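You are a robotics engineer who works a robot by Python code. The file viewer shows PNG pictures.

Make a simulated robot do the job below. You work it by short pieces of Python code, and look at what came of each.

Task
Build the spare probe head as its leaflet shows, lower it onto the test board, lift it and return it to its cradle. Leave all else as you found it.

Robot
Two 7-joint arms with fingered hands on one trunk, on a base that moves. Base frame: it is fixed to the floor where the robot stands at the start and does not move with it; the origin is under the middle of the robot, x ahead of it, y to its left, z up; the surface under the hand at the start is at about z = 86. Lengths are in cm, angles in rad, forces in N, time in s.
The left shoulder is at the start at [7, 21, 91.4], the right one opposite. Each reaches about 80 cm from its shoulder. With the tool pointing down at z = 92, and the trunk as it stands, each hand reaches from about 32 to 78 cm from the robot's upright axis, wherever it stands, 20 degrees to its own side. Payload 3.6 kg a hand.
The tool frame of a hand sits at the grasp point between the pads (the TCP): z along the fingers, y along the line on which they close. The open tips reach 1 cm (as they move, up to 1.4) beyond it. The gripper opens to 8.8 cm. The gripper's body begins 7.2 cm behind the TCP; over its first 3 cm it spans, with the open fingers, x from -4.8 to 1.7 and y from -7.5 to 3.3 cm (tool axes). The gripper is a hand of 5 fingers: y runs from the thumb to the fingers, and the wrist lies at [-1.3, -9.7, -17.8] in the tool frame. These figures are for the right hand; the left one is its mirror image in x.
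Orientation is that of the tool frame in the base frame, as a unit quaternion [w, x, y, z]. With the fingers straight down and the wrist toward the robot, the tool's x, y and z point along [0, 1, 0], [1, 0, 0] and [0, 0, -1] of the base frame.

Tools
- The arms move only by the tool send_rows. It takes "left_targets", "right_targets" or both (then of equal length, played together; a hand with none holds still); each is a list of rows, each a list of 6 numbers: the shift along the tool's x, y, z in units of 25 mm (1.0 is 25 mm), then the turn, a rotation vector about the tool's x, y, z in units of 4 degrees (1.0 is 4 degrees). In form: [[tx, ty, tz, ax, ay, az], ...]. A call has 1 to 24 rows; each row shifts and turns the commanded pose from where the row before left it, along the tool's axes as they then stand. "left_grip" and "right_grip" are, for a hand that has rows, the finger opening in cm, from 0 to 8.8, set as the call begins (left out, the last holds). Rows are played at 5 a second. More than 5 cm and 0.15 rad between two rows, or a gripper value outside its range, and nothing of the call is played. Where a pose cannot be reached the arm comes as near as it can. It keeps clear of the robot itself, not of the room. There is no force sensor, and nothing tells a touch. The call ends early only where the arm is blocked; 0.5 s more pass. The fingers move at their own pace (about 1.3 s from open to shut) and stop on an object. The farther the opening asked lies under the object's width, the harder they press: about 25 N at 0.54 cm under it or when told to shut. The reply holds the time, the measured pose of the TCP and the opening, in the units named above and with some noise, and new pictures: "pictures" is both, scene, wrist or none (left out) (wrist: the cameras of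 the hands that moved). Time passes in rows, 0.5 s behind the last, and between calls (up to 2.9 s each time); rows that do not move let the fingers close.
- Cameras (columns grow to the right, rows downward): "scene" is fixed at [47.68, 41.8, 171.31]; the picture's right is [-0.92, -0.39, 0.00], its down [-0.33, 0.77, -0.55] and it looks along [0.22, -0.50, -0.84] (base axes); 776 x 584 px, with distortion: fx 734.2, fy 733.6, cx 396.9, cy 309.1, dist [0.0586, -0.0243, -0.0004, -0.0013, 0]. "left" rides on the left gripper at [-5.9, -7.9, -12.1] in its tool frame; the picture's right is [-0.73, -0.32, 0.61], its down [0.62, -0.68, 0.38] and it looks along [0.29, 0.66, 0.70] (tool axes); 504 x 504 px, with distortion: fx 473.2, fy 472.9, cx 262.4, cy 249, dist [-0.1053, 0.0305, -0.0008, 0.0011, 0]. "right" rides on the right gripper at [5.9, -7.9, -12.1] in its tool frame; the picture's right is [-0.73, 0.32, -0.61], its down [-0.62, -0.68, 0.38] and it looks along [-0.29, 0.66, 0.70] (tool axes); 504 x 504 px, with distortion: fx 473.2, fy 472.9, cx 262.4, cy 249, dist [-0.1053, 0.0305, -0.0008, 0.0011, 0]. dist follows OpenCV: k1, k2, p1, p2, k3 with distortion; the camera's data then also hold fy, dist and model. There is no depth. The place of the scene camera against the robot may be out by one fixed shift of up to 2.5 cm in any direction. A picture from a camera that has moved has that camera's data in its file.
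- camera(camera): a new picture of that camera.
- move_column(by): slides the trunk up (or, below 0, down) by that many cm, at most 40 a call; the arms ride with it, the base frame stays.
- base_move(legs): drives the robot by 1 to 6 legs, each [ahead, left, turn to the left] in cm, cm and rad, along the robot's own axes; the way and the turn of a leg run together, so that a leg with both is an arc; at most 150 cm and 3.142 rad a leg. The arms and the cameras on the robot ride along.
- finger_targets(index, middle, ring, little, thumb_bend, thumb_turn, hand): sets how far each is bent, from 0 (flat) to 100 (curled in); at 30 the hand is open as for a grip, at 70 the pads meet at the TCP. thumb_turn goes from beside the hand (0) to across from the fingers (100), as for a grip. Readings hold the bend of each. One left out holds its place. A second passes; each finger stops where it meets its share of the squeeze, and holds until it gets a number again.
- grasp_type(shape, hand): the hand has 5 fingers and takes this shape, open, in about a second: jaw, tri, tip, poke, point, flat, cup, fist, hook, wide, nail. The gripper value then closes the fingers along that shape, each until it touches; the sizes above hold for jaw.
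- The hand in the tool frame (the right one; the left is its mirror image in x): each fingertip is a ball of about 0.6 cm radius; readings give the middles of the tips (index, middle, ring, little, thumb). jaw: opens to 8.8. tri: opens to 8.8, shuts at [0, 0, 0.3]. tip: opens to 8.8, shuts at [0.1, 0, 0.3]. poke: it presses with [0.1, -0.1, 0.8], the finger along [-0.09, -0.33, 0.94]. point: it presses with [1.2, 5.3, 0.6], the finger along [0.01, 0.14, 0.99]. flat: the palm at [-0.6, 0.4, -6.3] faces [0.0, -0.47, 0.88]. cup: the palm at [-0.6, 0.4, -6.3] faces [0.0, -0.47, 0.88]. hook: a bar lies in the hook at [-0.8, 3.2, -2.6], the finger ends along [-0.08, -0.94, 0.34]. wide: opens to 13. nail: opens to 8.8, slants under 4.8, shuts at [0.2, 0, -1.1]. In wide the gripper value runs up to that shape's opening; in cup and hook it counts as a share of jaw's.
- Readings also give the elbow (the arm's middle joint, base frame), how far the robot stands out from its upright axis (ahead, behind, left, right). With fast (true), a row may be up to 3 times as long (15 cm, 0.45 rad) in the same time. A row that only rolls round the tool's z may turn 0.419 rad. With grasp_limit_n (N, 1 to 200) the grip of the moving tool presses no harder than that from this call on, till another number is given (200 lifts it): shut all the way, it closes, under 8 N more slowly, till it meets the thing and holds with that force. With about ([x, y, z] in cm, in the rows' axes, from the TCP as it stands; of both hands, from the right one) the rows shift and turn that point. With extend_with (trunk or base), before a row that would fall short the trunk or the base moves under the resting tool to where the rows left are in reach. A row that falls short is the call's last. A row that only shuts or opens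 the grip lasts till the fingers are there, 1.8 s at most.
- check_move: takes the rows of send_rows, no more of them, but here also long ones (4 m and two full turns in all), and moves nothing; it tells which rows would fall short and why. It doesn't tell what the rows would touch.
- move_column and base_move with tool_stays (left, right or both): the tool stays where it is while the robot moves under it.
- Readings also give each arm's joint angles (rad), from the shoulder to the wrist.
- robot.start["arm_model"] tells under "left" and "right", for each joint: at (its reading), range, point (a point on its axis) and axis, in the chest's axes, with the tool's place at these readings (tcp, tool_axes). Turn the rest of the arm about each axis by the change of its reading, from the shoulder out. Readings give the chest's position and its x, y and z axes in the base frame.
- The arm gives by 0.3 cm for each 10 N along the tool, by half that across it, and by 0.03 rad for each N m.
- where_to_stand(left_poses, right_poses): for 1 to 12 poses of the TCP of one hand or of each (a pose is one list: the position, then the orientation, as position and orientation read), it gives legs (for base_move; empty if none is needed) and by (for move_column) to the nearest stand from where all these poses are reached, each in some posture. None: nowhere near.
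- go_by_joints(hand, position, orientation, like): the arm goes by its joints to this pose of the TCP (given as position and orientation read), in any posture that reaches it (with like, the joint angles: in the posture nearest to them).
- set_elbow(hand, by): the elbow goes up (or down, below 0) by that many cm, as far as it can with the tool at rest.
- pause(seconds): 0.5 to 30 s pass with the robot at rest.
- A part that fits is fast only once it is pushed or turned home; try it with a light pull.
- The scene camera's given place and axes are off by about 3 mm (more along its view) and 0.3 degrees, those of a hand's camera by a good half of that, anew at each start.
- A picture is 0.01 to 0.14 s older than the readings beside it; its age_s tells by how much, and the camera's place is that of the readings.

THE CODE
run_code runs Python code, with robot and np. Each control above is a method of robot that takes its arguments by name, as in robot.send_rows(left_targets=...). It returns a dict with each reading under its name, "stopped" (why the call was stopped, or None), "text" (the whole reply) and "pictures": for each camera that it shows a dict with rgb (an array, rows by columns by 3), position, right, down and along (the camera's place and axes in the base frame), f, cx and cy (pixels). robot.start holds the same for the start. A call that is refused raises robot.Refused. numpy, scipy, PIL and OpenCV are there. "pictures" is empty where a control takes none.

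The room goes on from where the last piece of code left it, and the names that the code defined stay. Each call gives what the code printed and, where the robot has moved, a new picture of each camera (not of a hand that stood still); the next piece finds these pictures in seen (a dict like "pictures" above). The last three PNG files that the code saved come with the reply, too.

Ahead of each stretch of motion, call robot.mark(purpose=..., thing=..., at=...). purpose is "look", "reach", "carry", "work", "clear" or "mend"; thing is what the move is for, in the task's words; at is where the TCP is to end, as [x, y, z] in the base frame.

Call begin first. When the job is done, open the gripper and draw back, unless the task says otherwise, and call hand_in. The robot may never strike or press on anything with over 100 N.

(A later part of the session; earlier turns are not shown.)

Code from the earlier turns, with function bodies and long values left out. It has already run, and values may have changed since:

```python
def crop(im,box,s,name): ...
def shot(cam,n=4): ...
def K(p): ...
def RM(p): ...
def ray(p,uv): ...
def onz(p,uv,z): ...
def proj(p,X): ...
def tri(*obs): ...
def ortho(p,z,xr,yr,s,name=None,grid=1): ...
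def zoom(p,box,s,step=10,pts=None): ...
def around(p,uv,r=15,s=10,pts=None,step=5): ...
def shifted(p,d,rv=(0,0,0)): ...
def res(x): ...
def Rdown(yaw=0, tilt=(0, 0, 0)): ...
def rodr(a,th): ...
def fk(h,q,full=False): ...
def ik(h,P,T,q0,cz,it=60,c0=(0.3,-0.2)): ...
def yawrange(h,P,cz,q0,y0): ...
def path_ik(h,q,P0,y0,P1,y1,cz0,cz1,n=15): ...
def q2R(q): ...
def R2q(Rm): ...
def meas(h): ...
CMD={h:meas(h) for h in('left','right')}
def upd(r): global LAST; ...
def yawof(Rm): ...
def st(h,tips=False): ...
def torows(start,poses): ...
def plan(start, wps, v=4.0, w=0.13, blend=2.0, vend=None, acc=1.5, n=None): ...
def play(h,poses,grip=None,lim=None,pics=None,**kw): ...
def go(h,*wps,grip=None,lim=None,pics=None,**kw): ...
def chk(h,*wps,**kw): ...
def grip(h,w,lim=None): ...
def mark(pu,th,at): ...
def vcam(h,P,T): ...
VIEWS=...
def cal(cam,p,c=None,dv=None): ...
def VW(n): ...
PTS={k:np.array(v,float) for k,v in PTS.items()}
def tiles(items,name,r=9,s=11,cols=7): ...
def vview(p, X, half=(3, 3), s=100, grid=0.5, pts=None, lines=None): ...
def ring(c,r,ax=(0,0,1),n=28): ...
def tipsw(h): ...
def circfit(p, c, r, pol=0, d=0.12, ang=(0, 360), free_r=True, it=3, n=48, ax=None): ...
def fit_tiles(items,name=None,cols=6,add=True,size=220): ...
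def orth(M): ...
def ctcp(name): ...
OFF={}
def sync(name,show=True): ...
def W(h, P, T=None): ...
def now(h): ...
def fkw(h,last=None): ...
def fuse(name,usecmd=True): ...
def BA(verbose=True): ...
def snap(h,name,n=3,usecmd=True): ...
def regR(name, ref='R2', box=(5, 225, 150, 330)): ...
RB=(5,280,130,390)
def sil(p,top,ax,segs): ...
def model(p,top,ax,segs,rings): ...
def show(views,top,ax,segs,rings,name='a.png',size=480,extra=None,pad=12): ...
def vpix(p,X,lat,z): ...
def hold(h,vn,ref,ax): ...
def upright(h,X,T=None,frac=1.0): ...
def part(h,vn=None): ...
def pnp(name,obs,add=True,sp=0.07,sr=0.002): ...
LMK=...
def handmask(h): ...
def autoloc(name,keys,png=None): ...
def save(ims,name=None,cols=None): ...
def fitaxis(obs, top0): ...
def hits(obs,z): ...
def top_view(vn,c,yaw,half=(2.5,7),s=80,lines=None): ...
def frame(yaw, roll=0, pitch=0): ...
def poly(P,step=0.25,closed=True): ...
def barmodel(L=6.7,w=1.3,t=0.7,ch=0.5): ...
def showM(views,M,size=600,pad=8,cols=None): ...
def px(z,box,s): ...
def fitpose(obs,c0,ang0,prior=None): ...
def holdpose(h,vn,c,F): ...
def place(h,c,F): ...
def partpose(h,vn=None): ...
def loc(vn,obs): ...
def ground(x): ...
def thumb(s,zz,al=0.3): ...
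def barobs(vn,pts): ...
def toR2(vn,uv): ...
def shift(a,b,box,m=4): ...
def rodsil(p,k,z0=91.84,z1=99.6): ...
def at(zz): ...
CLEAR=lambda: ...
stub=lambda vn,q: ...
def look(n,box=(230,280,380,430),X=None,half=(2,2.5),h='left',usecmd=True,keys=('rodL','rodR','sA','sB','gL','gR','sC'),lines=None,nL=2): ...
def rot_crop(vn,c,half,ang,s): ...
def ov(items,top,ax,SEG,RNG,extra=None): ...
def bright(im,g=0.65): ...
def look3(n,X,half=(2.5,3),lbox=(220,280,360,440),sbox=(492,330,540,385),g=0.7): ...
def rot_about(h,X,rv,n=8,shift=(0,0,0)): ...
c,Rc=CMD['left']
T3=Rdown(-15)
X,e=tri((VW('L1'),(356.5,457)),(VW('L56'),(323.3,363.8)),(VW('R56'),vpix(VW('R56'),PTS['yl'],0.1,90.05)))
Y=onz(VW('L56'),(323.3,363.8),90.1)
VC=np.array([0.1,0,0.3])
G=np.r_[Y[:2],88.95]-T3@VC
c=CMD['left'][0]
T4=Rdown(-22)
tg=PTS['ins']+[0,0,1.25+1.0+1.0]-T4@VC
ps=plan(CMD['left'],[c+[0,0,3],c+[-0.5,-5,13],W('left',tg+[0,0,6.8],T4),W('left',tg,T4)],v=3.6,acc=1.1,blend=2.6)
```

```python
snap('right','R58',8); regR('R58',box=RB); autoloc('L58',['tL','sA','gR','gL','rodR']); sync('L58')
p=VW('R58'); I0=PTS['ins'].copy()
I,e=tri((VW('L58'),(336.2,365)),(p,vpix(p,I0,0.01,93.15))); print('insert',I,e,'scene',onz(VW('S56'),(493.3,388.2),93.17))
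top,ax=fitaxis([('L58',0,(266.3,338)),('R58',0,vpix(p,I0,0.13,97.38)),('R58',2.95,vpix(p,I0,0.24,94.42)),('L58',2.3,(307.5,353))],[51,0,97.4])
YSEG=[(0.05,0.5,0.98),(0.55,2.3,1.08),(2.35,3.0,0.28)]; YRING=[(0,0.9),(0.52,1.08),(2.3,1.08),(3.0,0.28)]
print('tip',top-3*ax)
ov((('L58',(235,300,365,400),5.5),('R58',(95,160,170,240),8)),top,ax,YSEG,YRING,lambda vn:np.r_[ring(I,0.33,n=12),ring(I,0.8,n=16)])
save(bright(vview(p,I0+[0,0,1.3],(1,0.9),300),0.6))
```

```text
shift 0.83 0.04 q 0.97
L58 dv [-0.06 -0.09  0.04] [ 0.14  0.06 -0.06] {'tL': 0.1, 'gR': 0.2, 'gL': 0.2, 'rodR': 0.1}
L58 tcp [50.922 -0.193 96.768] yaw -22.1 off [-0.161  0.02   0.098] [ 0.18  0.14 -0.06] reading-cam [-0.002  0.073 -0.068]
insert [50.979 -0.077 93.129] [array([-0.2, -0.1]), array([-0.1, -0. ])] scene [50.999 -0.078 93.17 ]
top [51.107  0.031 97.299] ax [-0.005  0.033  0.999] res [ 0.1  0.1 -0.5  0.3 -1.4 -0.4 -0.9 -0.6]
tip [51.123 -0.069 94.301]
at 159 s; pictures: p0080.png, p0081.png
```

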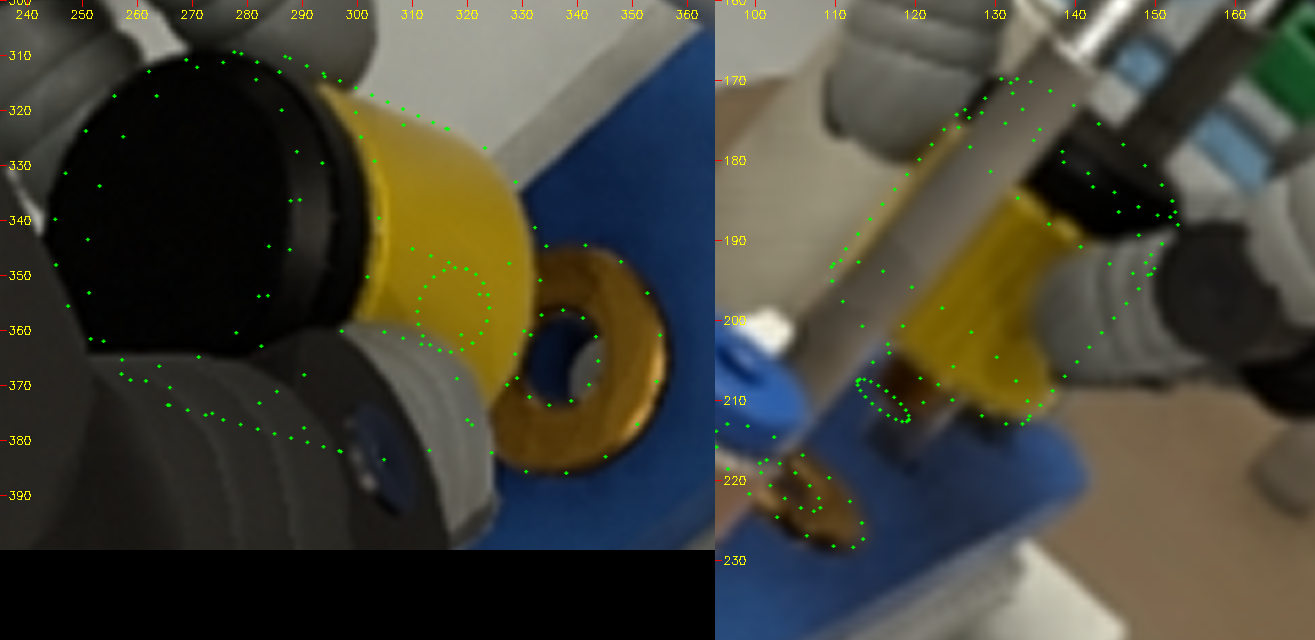

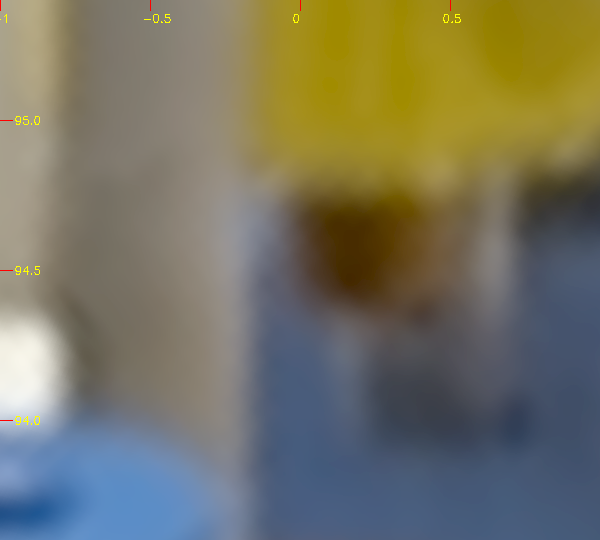

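```python
import inspect
print(top,ax,I,YSEG,YRING)
st('left'); st('right')
```

```text
[51.107  0.031 97.299] [-0.005  0.033  0.999] [50.979 -0.077 93.129] [(0.05, 0.5, 0.98), (0.55, 2.3, 1.08), (2.35, 3.0, 0.28)] [(0, 0.9), (0.52, 1.08), (2.3, 1.08), (3.0, 0.28)]
left t 158.7 p [50.92 -0.12 96.7 ] yaw -22.3 err [-0.163  0.093  0.03 ] rot [ 0.03  0.16 -0.27] w 1.71 q [2.094, 0.442, -1.941, 1.908, 1.365, -0.988, 1.199] cz 107.35
right t 158.7 p [ 54.51 -20.04 100.5 ] yaw 83.9 err [ 0.01 -0.04  0.  ] rot [0.21 0.18 0.05] w 8.79 q [1.312, 0.99, -1.103, 1.391, 2.525, -1.223, -1.204] cz 107.35
at 159 s; pictures: none, as the robot has not moved
```

```python
print(LMK, PTS, RB)
print(list(VIEWS))
save([VIEWS['L58'][1]['rgb'],VIEWS['R58'][1]['rgb'],robot.camera(camera='scene')['pictures']['scene']['rgb']])
```

```text
{'rodL': (0.19, {'pol': -1, 'd': 0.12}), 'rodR': (0.19, {'pol': -1, 'd': 0.12}), 'sA': (0.29, {'pol': -1, 'd': 0.25}), 'sB': (0.29, {'pol': -1, 'd': 0.25}), 'sC': (0.29, {'pol': -1, 'd': 0.25}), 'cA': (0.68, {'d': 0.2}), 'gL': (0.34, {'pol': 1, 'd': 0.25}), 'gR': (0.34, {'pol': 1, 'd': 0.25}), 'hL': (0.64, {'d': 0.15}), 'hR': (0.64, {'d': 0.15}), 'tR': (0.95, {'d': 0.3}), 'tL': (0.95, {'d': 0.3})} {'sA': array([74.3  , -1.136, 86.719]), 'sB': array([64.073,  1.689, 86.719]), 'sC': array([68.189,  8.711, 86.71 ]), 'sD': array([ 50.792, -46.474,  86.717]), 'sE': array([45.994, 14.885, 86.727]), 'sF': array([ 61.006, -49.379,  86.717]), 'gR': array([64.664, 14.024, 88.095]), 'gL': array([65.634, 19.534, 88.105]), 'rodL': array([51.651,  2.574, 99.746]), 'rodR': array([50.169, -2.832, 99.751]), 'hL': array([52.312,  4.916, 91.818]), 'hR': array([49.55 , -5.196, 91.838]), 'pA': array([50.667, 19.582, 94.551]), 'pB': array([52.314, 25.351, 94.558]), 'cA': array([57.407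, 14.933, 88.654]), 'cB': array([65.62, 33.62, 88.66]), 'barC': array([70.973, 31.613, 88.061]), 'tL': array([ 81.726, -19.761,  86.982]), 'tR': array([ 78.978, -29.866,  86.98 ]), 'nA': array([ 61.281, -34.027,  88.276]), 'nB': array([ 57.196, -31.919,  88.275]), 'rbL': array([51.593,  2.475, 91.805]), 'bR2': array([69.97 , 26.47 , 87.813]), 'bR1': array([70.44 , 28.87 , 87.812]), 'bL1': array([71.541, 34.474, 87.827]), 'spA': array([60.807, 30.271, 89.994]), 'spB': array([62.32 , 35.801, 90.087]), 'cB2': array([65.553, 33.713, 88.61 ]), 'tmp1': array([70.381, 27.907, 87.753]), 'tmp2': array([69.926, 25.551, 87.747]), 'qL': array([52.38,  4.74, 94.38]), 'qR': array([49.567, -5.212, 94.396]), 'rbR': array([50.172, -2.837, 91.8  ]), 'ins': array([50.97, -0.12, 93.2 ]), 'tLc': array([ 81.726, -19.761,  86.982]), 'yl': array([54.493, 34.105, 90.1  ])} (5, 280, 130, 390)
['S', 'S0', 'L0', 'L1', 'R0', 'R1', 'R2', 'L2', 'R3', 'L3', 'R4', 'L4', 'R5', 'S2', 'L5', 'R6', 'S3', 'L6', 'R7', 'S4', 'L7', 'R8', 'L8', 'L9', 'R9', 'L10', 'R10', 'S5', 'L11', 'R11', 'L12', 'R12', 'L13', 'L14', 'L15', 'R15', 'L16', 'R16', 'S6', 'L17', 'R17', 'L18', 'R18', 'L19', 'R19', 'L20', 'R20', 'L21', 'L22', 'R22', 'L23', 'R23', 'L24', 'R24', 'S7', 'L25', 'R25', 'S8', 'L26', 'R26', 'S9', 'L27', 'R27', 'L28', 'L29', 'R29', 'L30', 'R30', 'S10', 'L31', 'L32', 'R32', 'S11', 'L33', 'R33', 'L34', 'R34', 'L35', 'R35', 'L36', 'R36', 'L37', 'R37', 'S12', 'L38', 'R38', 'S13', 'L39', 'R39', 'L40', 'R40', 'L41', 'R41', 'S14', 'L42', 'R42', 'R43', 'R44', 'L44', 'S15', 'R45', 'L46', 'S46', 'R46', 'L47', 'S47', 'R47', 'L48', 'S48', 'R48', 'L49', 'S49', 'R49', 'L50', 'S50', 'R50', 'L51', 'S51', 'R51', 'L52', 'S52', 'R52', 'L53', 'S53', 'R53', 'R54', 'R55', 'L56', 'R56', 'S56', 'L57', 'L58', 'S58', 'R58']
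at 159 s; pictures: p0082.png
```

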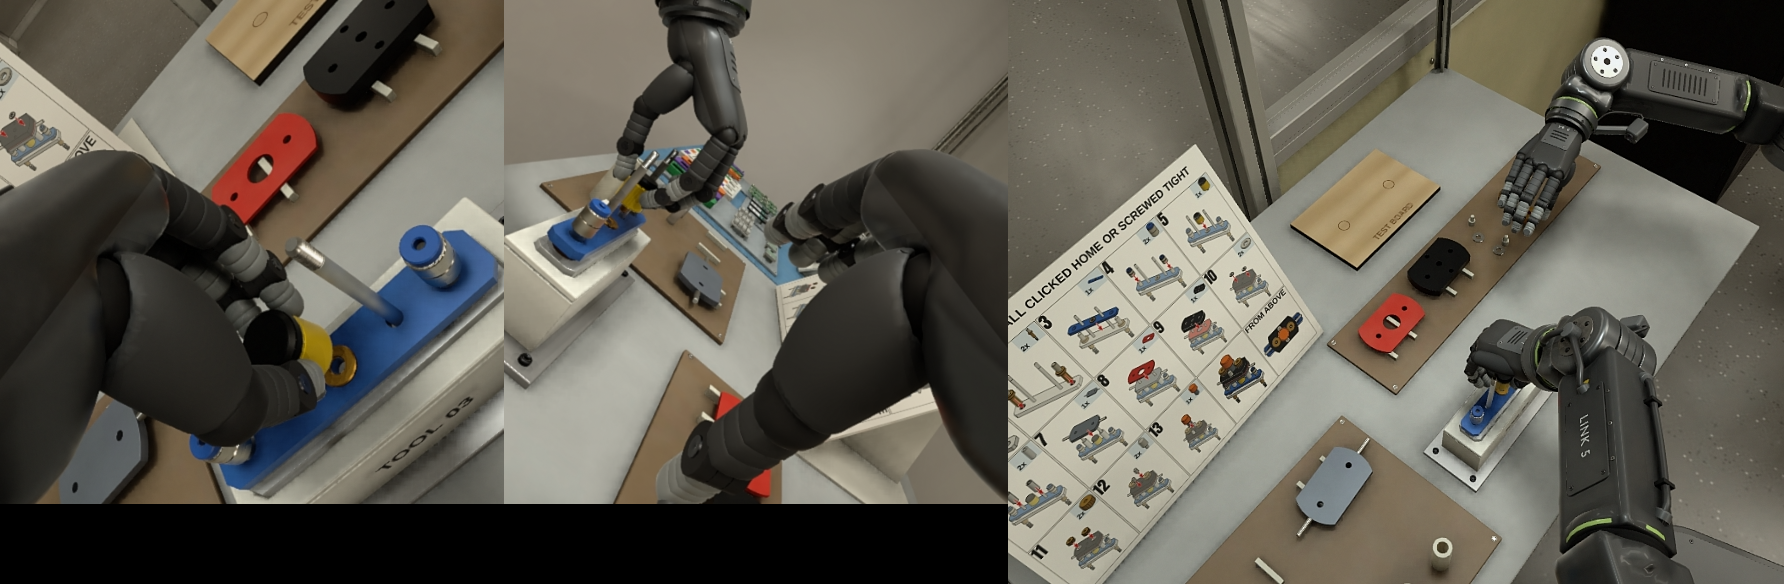

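```python
for v in ['L58','R58']: print(v,proj(VW(v),top),proj(VW(v),I))
ov([('L58',(230,290,380,420),6),('R58',(90,150,170,250),7.8)],top,ax,YSEG,YRING,extra=lambda vn:np.r_[ring(I,0.32,n=12)])
save([bright(zoom(VW('L58'),(230,290,380,420),6),0.7),bright(zoom(VW('R58'),(90,150,170,250),7.8),0.7)])
print(CMD['left'][0],OFF['left'][0])
```

```text
L58 [266.375 338.094] [336.041 364.913]
R58 [142.272 178.436] [104.337 220.634]
[51.083 -0.213 96.67 ] [-0.161  0.02   0.098]
at 159 s; pictures: p0083.png, p0084.png
```

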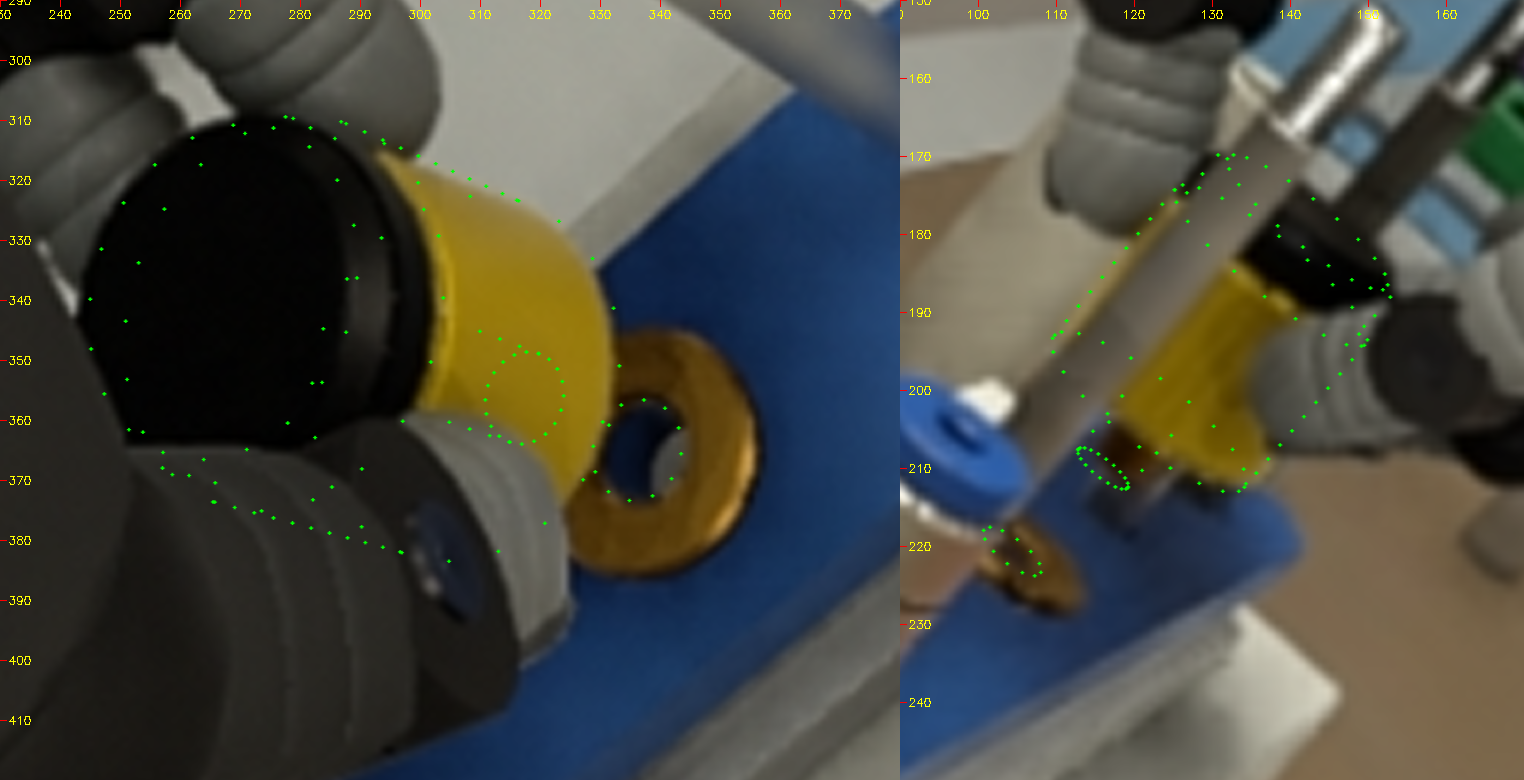

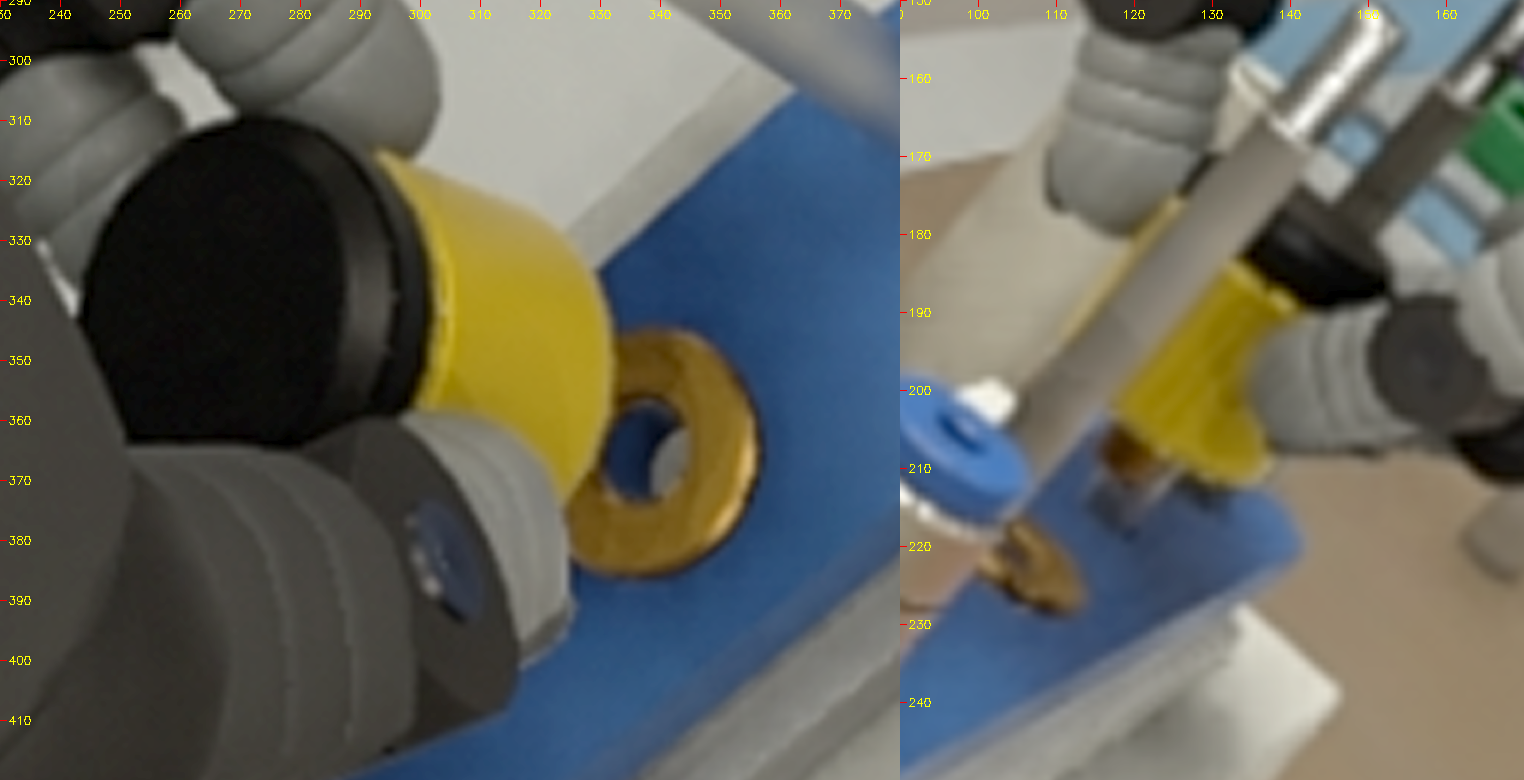

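```python
ax=np.array([-0.012,0.03,1]); ax/=np.linalg.norm(ax)
hold('left','L58',top,ax)
mark('carry','yellow part',(50.8,-0.3,95.0))
go('left',upright('left',(I[0]+0.08,I[1],96.35),frac=0.8),v=0.5)
st('left')
look3(59,I+[0,0,1.2],half=(2,2.2),lbox=(240,290,370,410))
top,ax=part('left','L59'); print(top,ax,top-3*ax)
ov([('L59',(230,290,380,420),6),('R59',(80,150,170,250),7.8)],top,ax,YSEG,YRING,extra=lambda vn:np.r_[ring(I,0.32,n=12),ring(I,0.8,n=12)])
```

```text
held (array([ 0.278,  0.086, -0.531]), array([ 0.025, -0.026, -0.999]))
left t 159.7 p [51.04 -0.21 95.87] yaw -22.2 err [0.01  0.098 0.153] rot [-0.2  -0.03 -0.18] w 1.71 q [2.082, 0.426, -1.95, 1.901, 1.356, -0.995, 1.203] cz 107.35
shift 0.83 0.02 q 0.97
L59 tcp [50.988 -0.207 95.777] yaw -22.1 off [-0.041  0.102  0.059] [-0.07  0.01 -0.09] reading-cam [ 0.052 -0.003  0.093]
[51.177  0.007 96.311] [-0.005  0.01   1.   ] [51.192 -0.024 93.311]
at 160 s; pictures: scene, left, p0085.png, p0086.png
```

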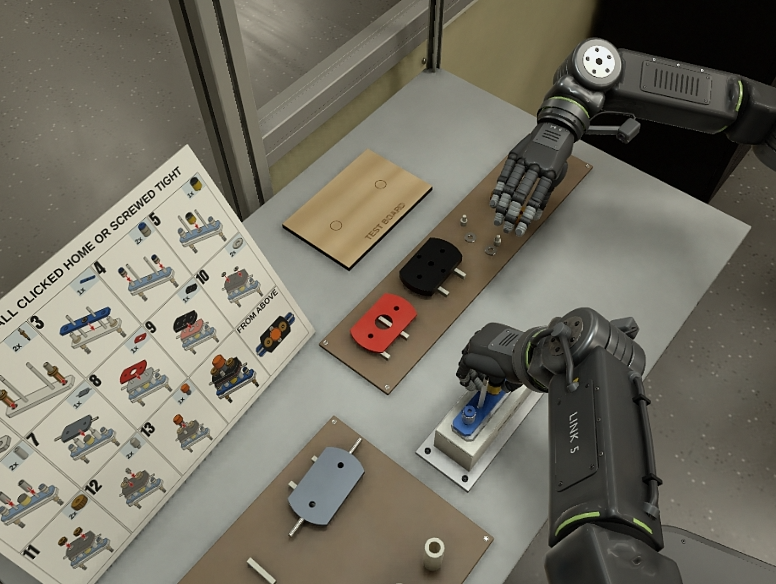

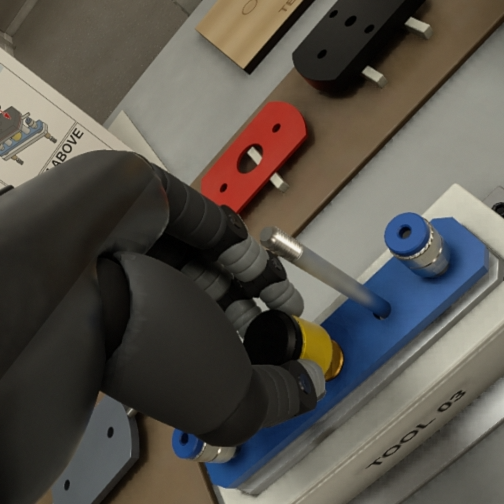

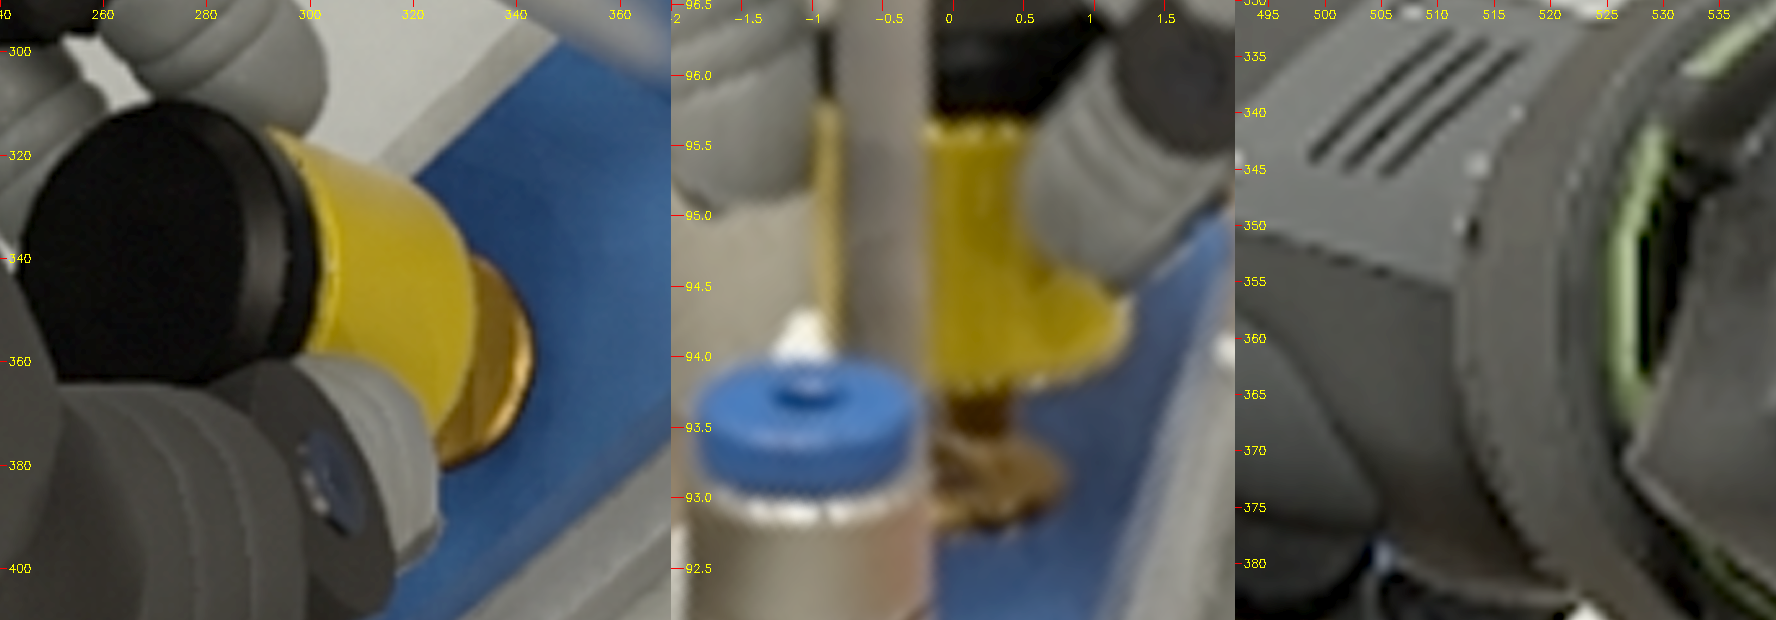

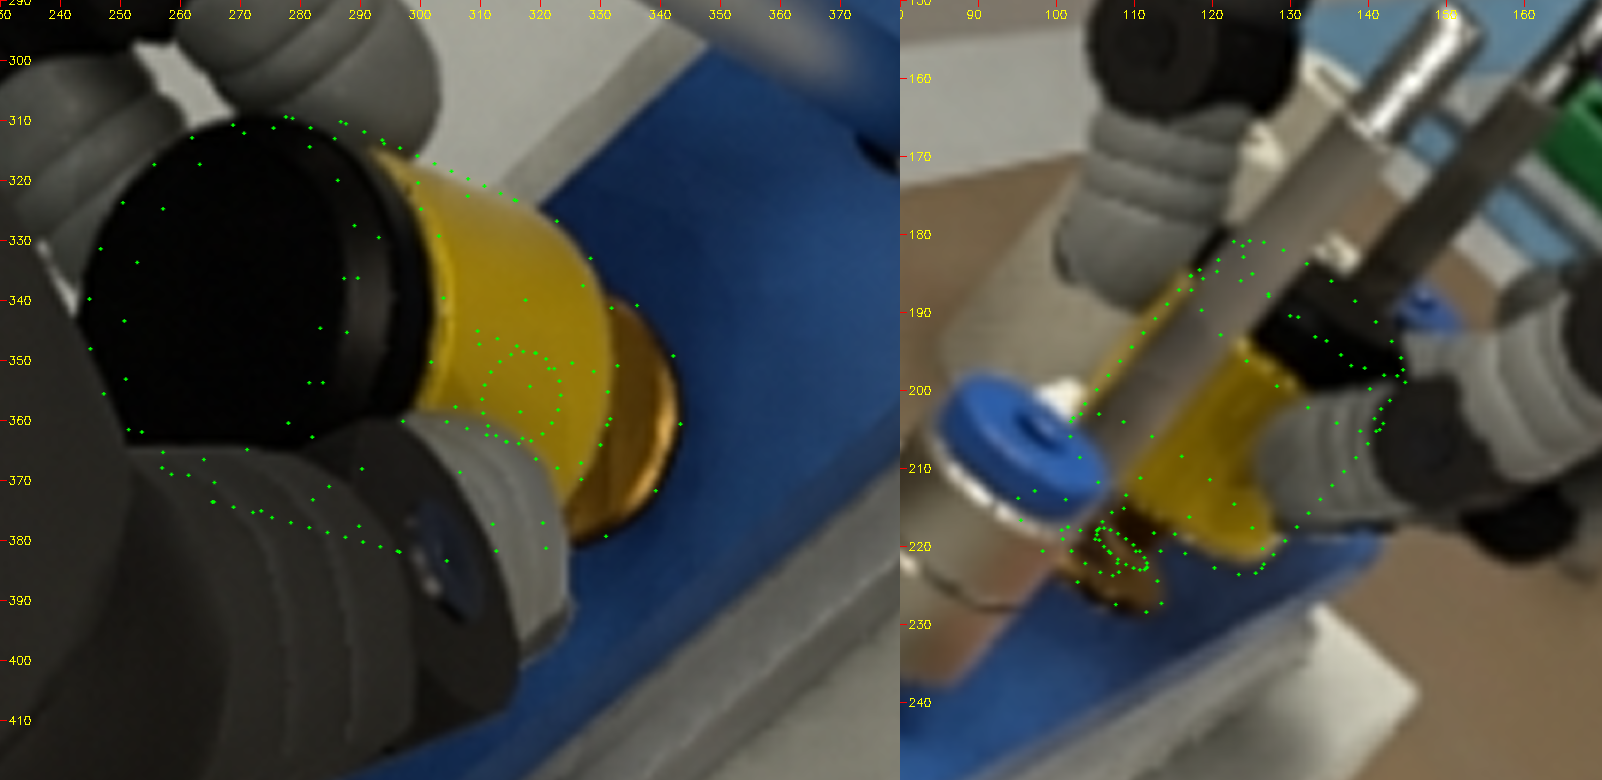

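```python
go('left',CMD['left'][0]+[-0.2,-0.05,-0.08],v=0.3)
st('left')
look3(60,I+[0,0,1.2],half=(2,2.2),lbox=(240,290,370,410))
autoloc('L60',['rodR']); sync('L60')
top,ax=part('left','L60'); print(top,ax,top-3*ax)
ov([('L60',(230,290,380,420),6),('R60',(80,150,170,250),7.8)],top,ax,YSEG,YRING,extra=lambda vn:np.r_[ring(I,0.32,n=12),ring(I,0.8,n=12)])
```

```text
left t 160.4 p [50.83 -0.23 95.74] yaw -22.2 err [0.    0.128 0.103] rot [-0.2  -0.03 -0.18] w 1.71 q [2.082, 0.426, -1.95, 1.908, 1.353, -0.997, 1.208] cz 107.35
shift 0.9 -0.02 q 0.97
L60 tcp [50.831 -0.245 95.722] yaw -22.1 off [0.001 0.113 0.085] [-0.07  0.03 -0.12] reading-cam [-0.001  0.015  0.018]
no landmarks
L60 tcp [50.831 -0.245 95.722] yaw -22.1 off [0.001 0.113 0.085] [-0.07  0.03 -0.12] reading-cam [-0.001  0.015  0.018]
[51.02  -0.032 96.257] [-0.004  0.01   1.   ] [51.033 -0.063 93.257]
at 160 s; pictures: scene, p0087.png, p0088.png
```

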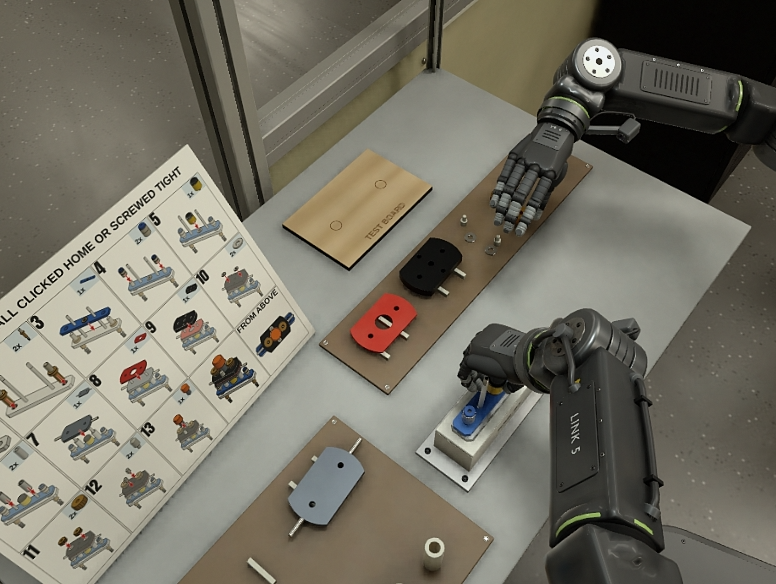

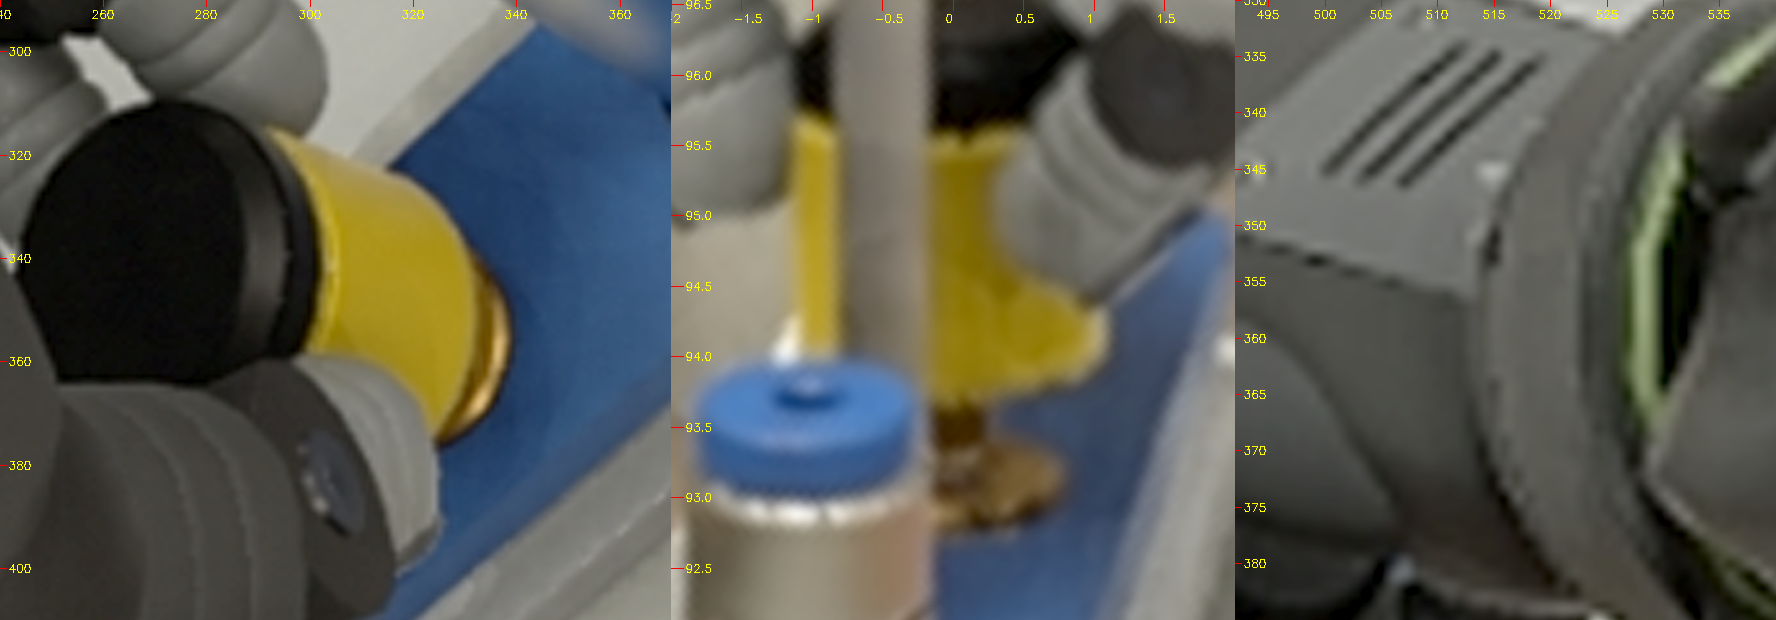

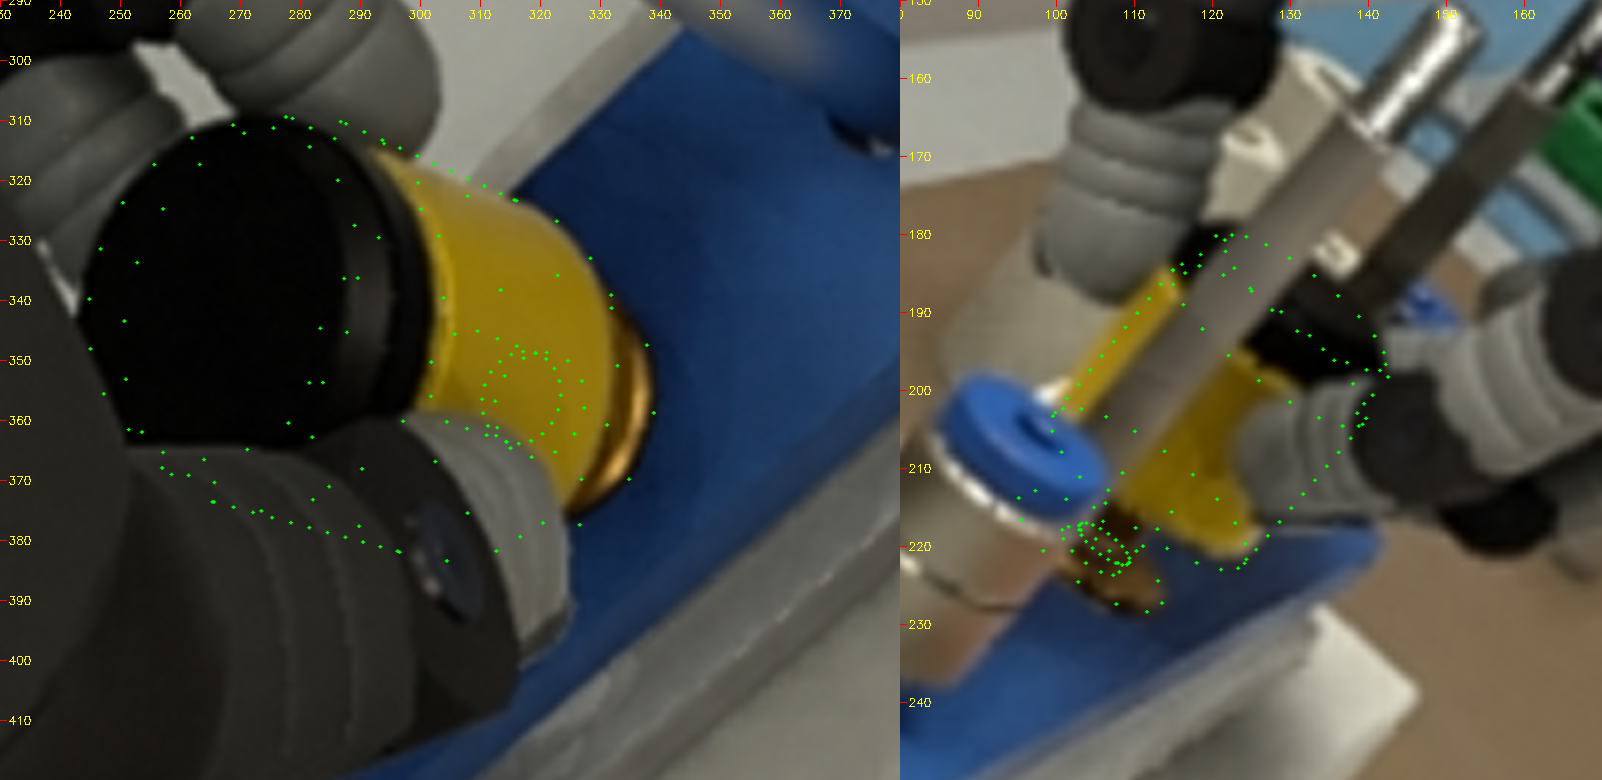

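```python
go('left',CMD['left'][0]+[0,0,-0.85],v=0.3)
st('left')
look3(61,I+[0,0,1.2],half=(2,2.2),lbox=(240,290,370,410))
top,ax=part('left','L61'); print(top,ax,top-3*ax)
ov([('L61',(230,290,380,420),6),('R61',(80,150,170,250),7.8)],top,ax,YSEG,YRING,extra=lambda vn:np.r_[ring(I,0.32,n=12),ring(I,0.8,n=12)])
```

```text
left t 161.4 p [50.68 -0.42 94.99] yaw -22.2 err [-0.15  -0.062  0.203] rot [-0.3  -0.1  -0.18] w 1.71 q [2.066, 0.421, -1.957, 1.915, 1.326, -0.993, 1.232] cz 107.36
shift 0.69 0.27 q 0.96
L61 tcp [50.695 -0.362 94.908] yaw -22.1 off [-0.134 -0.004  0.12 ] [-0.14 -0.03 -0.1 ] reading-cam [-0.015 -0.058  0.082]
[50.884 -0.149 95.442] [-0.005  0.012  1.   ] [50.9   -0.183 92.442]
at 161 s; pictures: scene, left, p0089.png, p0090.png
```

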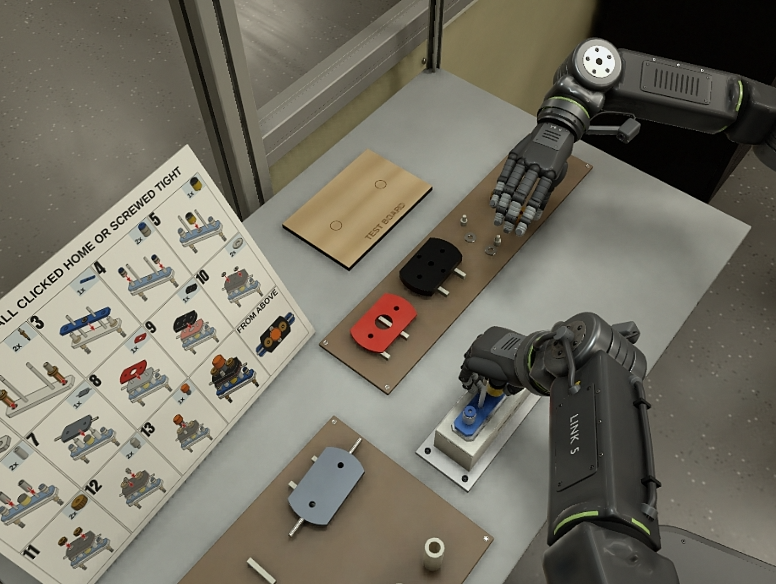

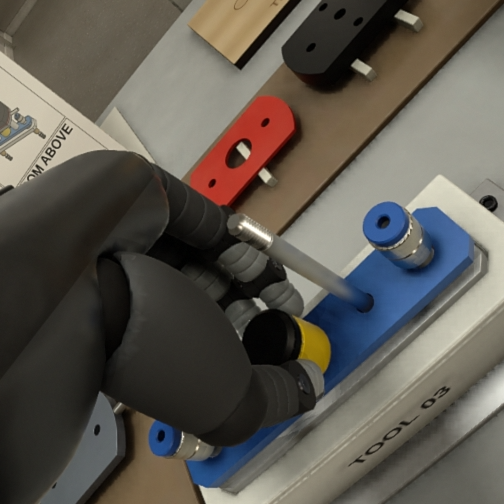

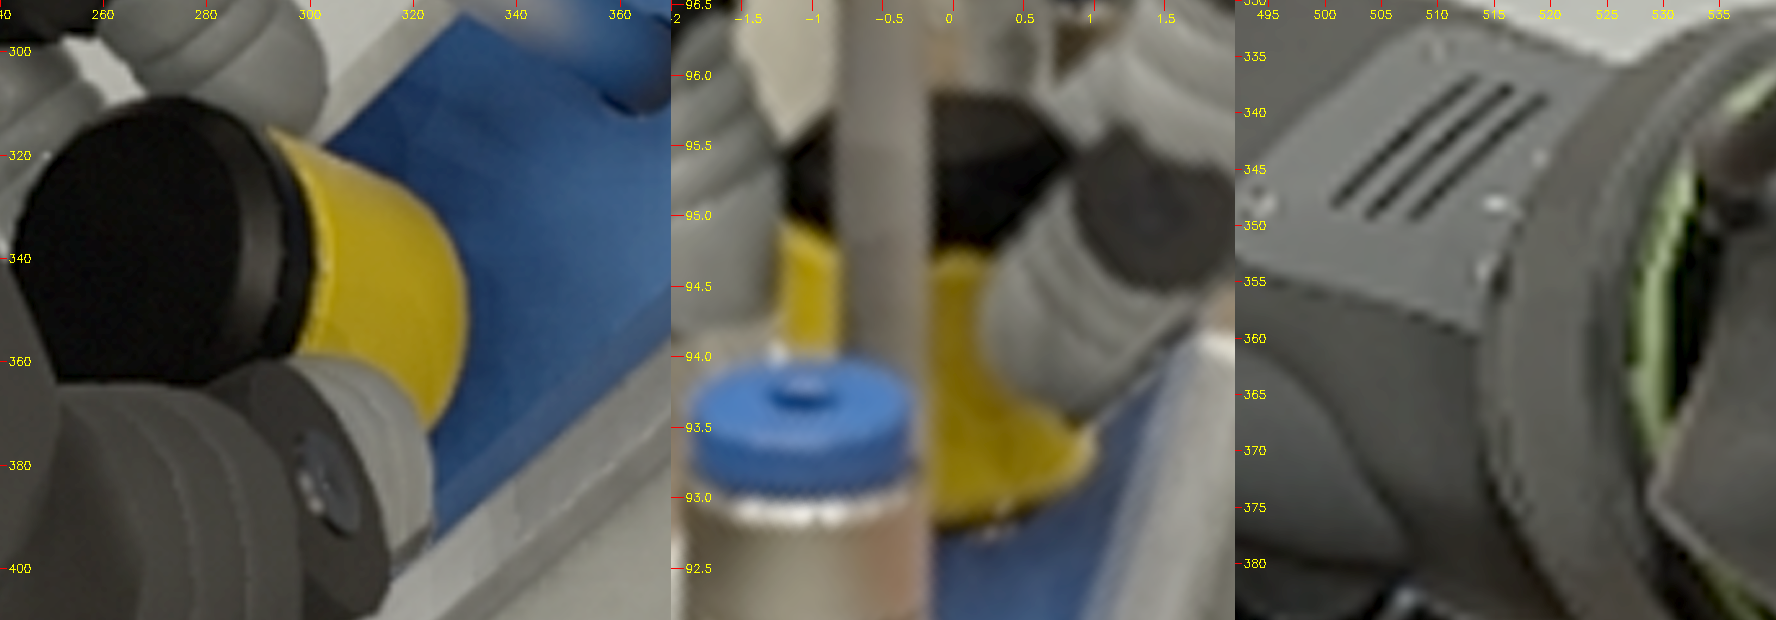

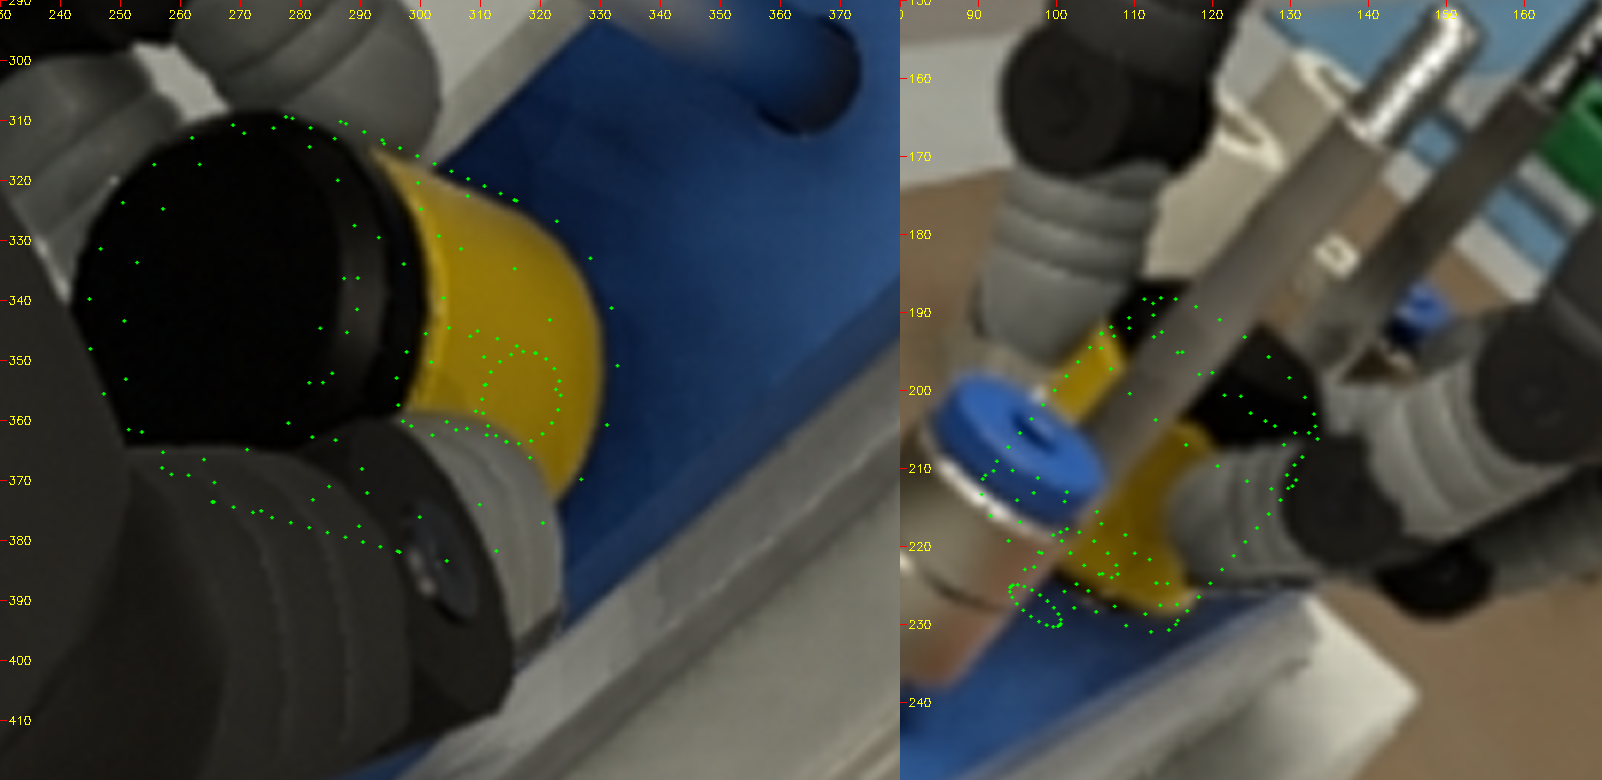

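```python
T=Rdown(-35); tp=np.array([0.1,0.05,0.3])
X=np.array([I[0],I[1],95.55+0.57])
mark('work','yellow part',X-T@tp)
grip('left',2.9)
go('left',CMD['left'][0]+[0.05,0.05,1.3],W('left',X+[0,0,0.6]-T@tp,T),v=1.2,w=0.1)
grip('left',0,10)
st('left',True)
look3(62,I+[0,0,2],half=(2.2,2.6),lbox=(240,290,380,420))
```

```text
left t 165.8 p [50.94 -0.32 96.92] yaw -35.0 err [-0.075 -0.193  0.02 ] rot [ 0.27 -0.07 -0.07] w 0.01 q [2.068, 0.489, -1.918, 1.885, 1.459, -0.888, 0.895] cz 107.41
  tips [[-0.41, 0.45, 0.25], [0.88, 0.27, 0.32], [2.37, 0.36, -0.03], [3.63, 0.38, -0.96], [-0.06, -0.16, 0.19]] bend [70.0, 71.0, 71.0, 71.0, 70.0, 100.0]
shift 0.79 0.11 q 0.97
L62 tcp [50.902 -0.171 96.903] yaw -34.9 off [-0.113 -0.045  0.004] [0.19 0.01 0.02] reading-cam [ 0.038 -0.149  0.017]
at 166 s; pictures: scene, left, p0091.png
```

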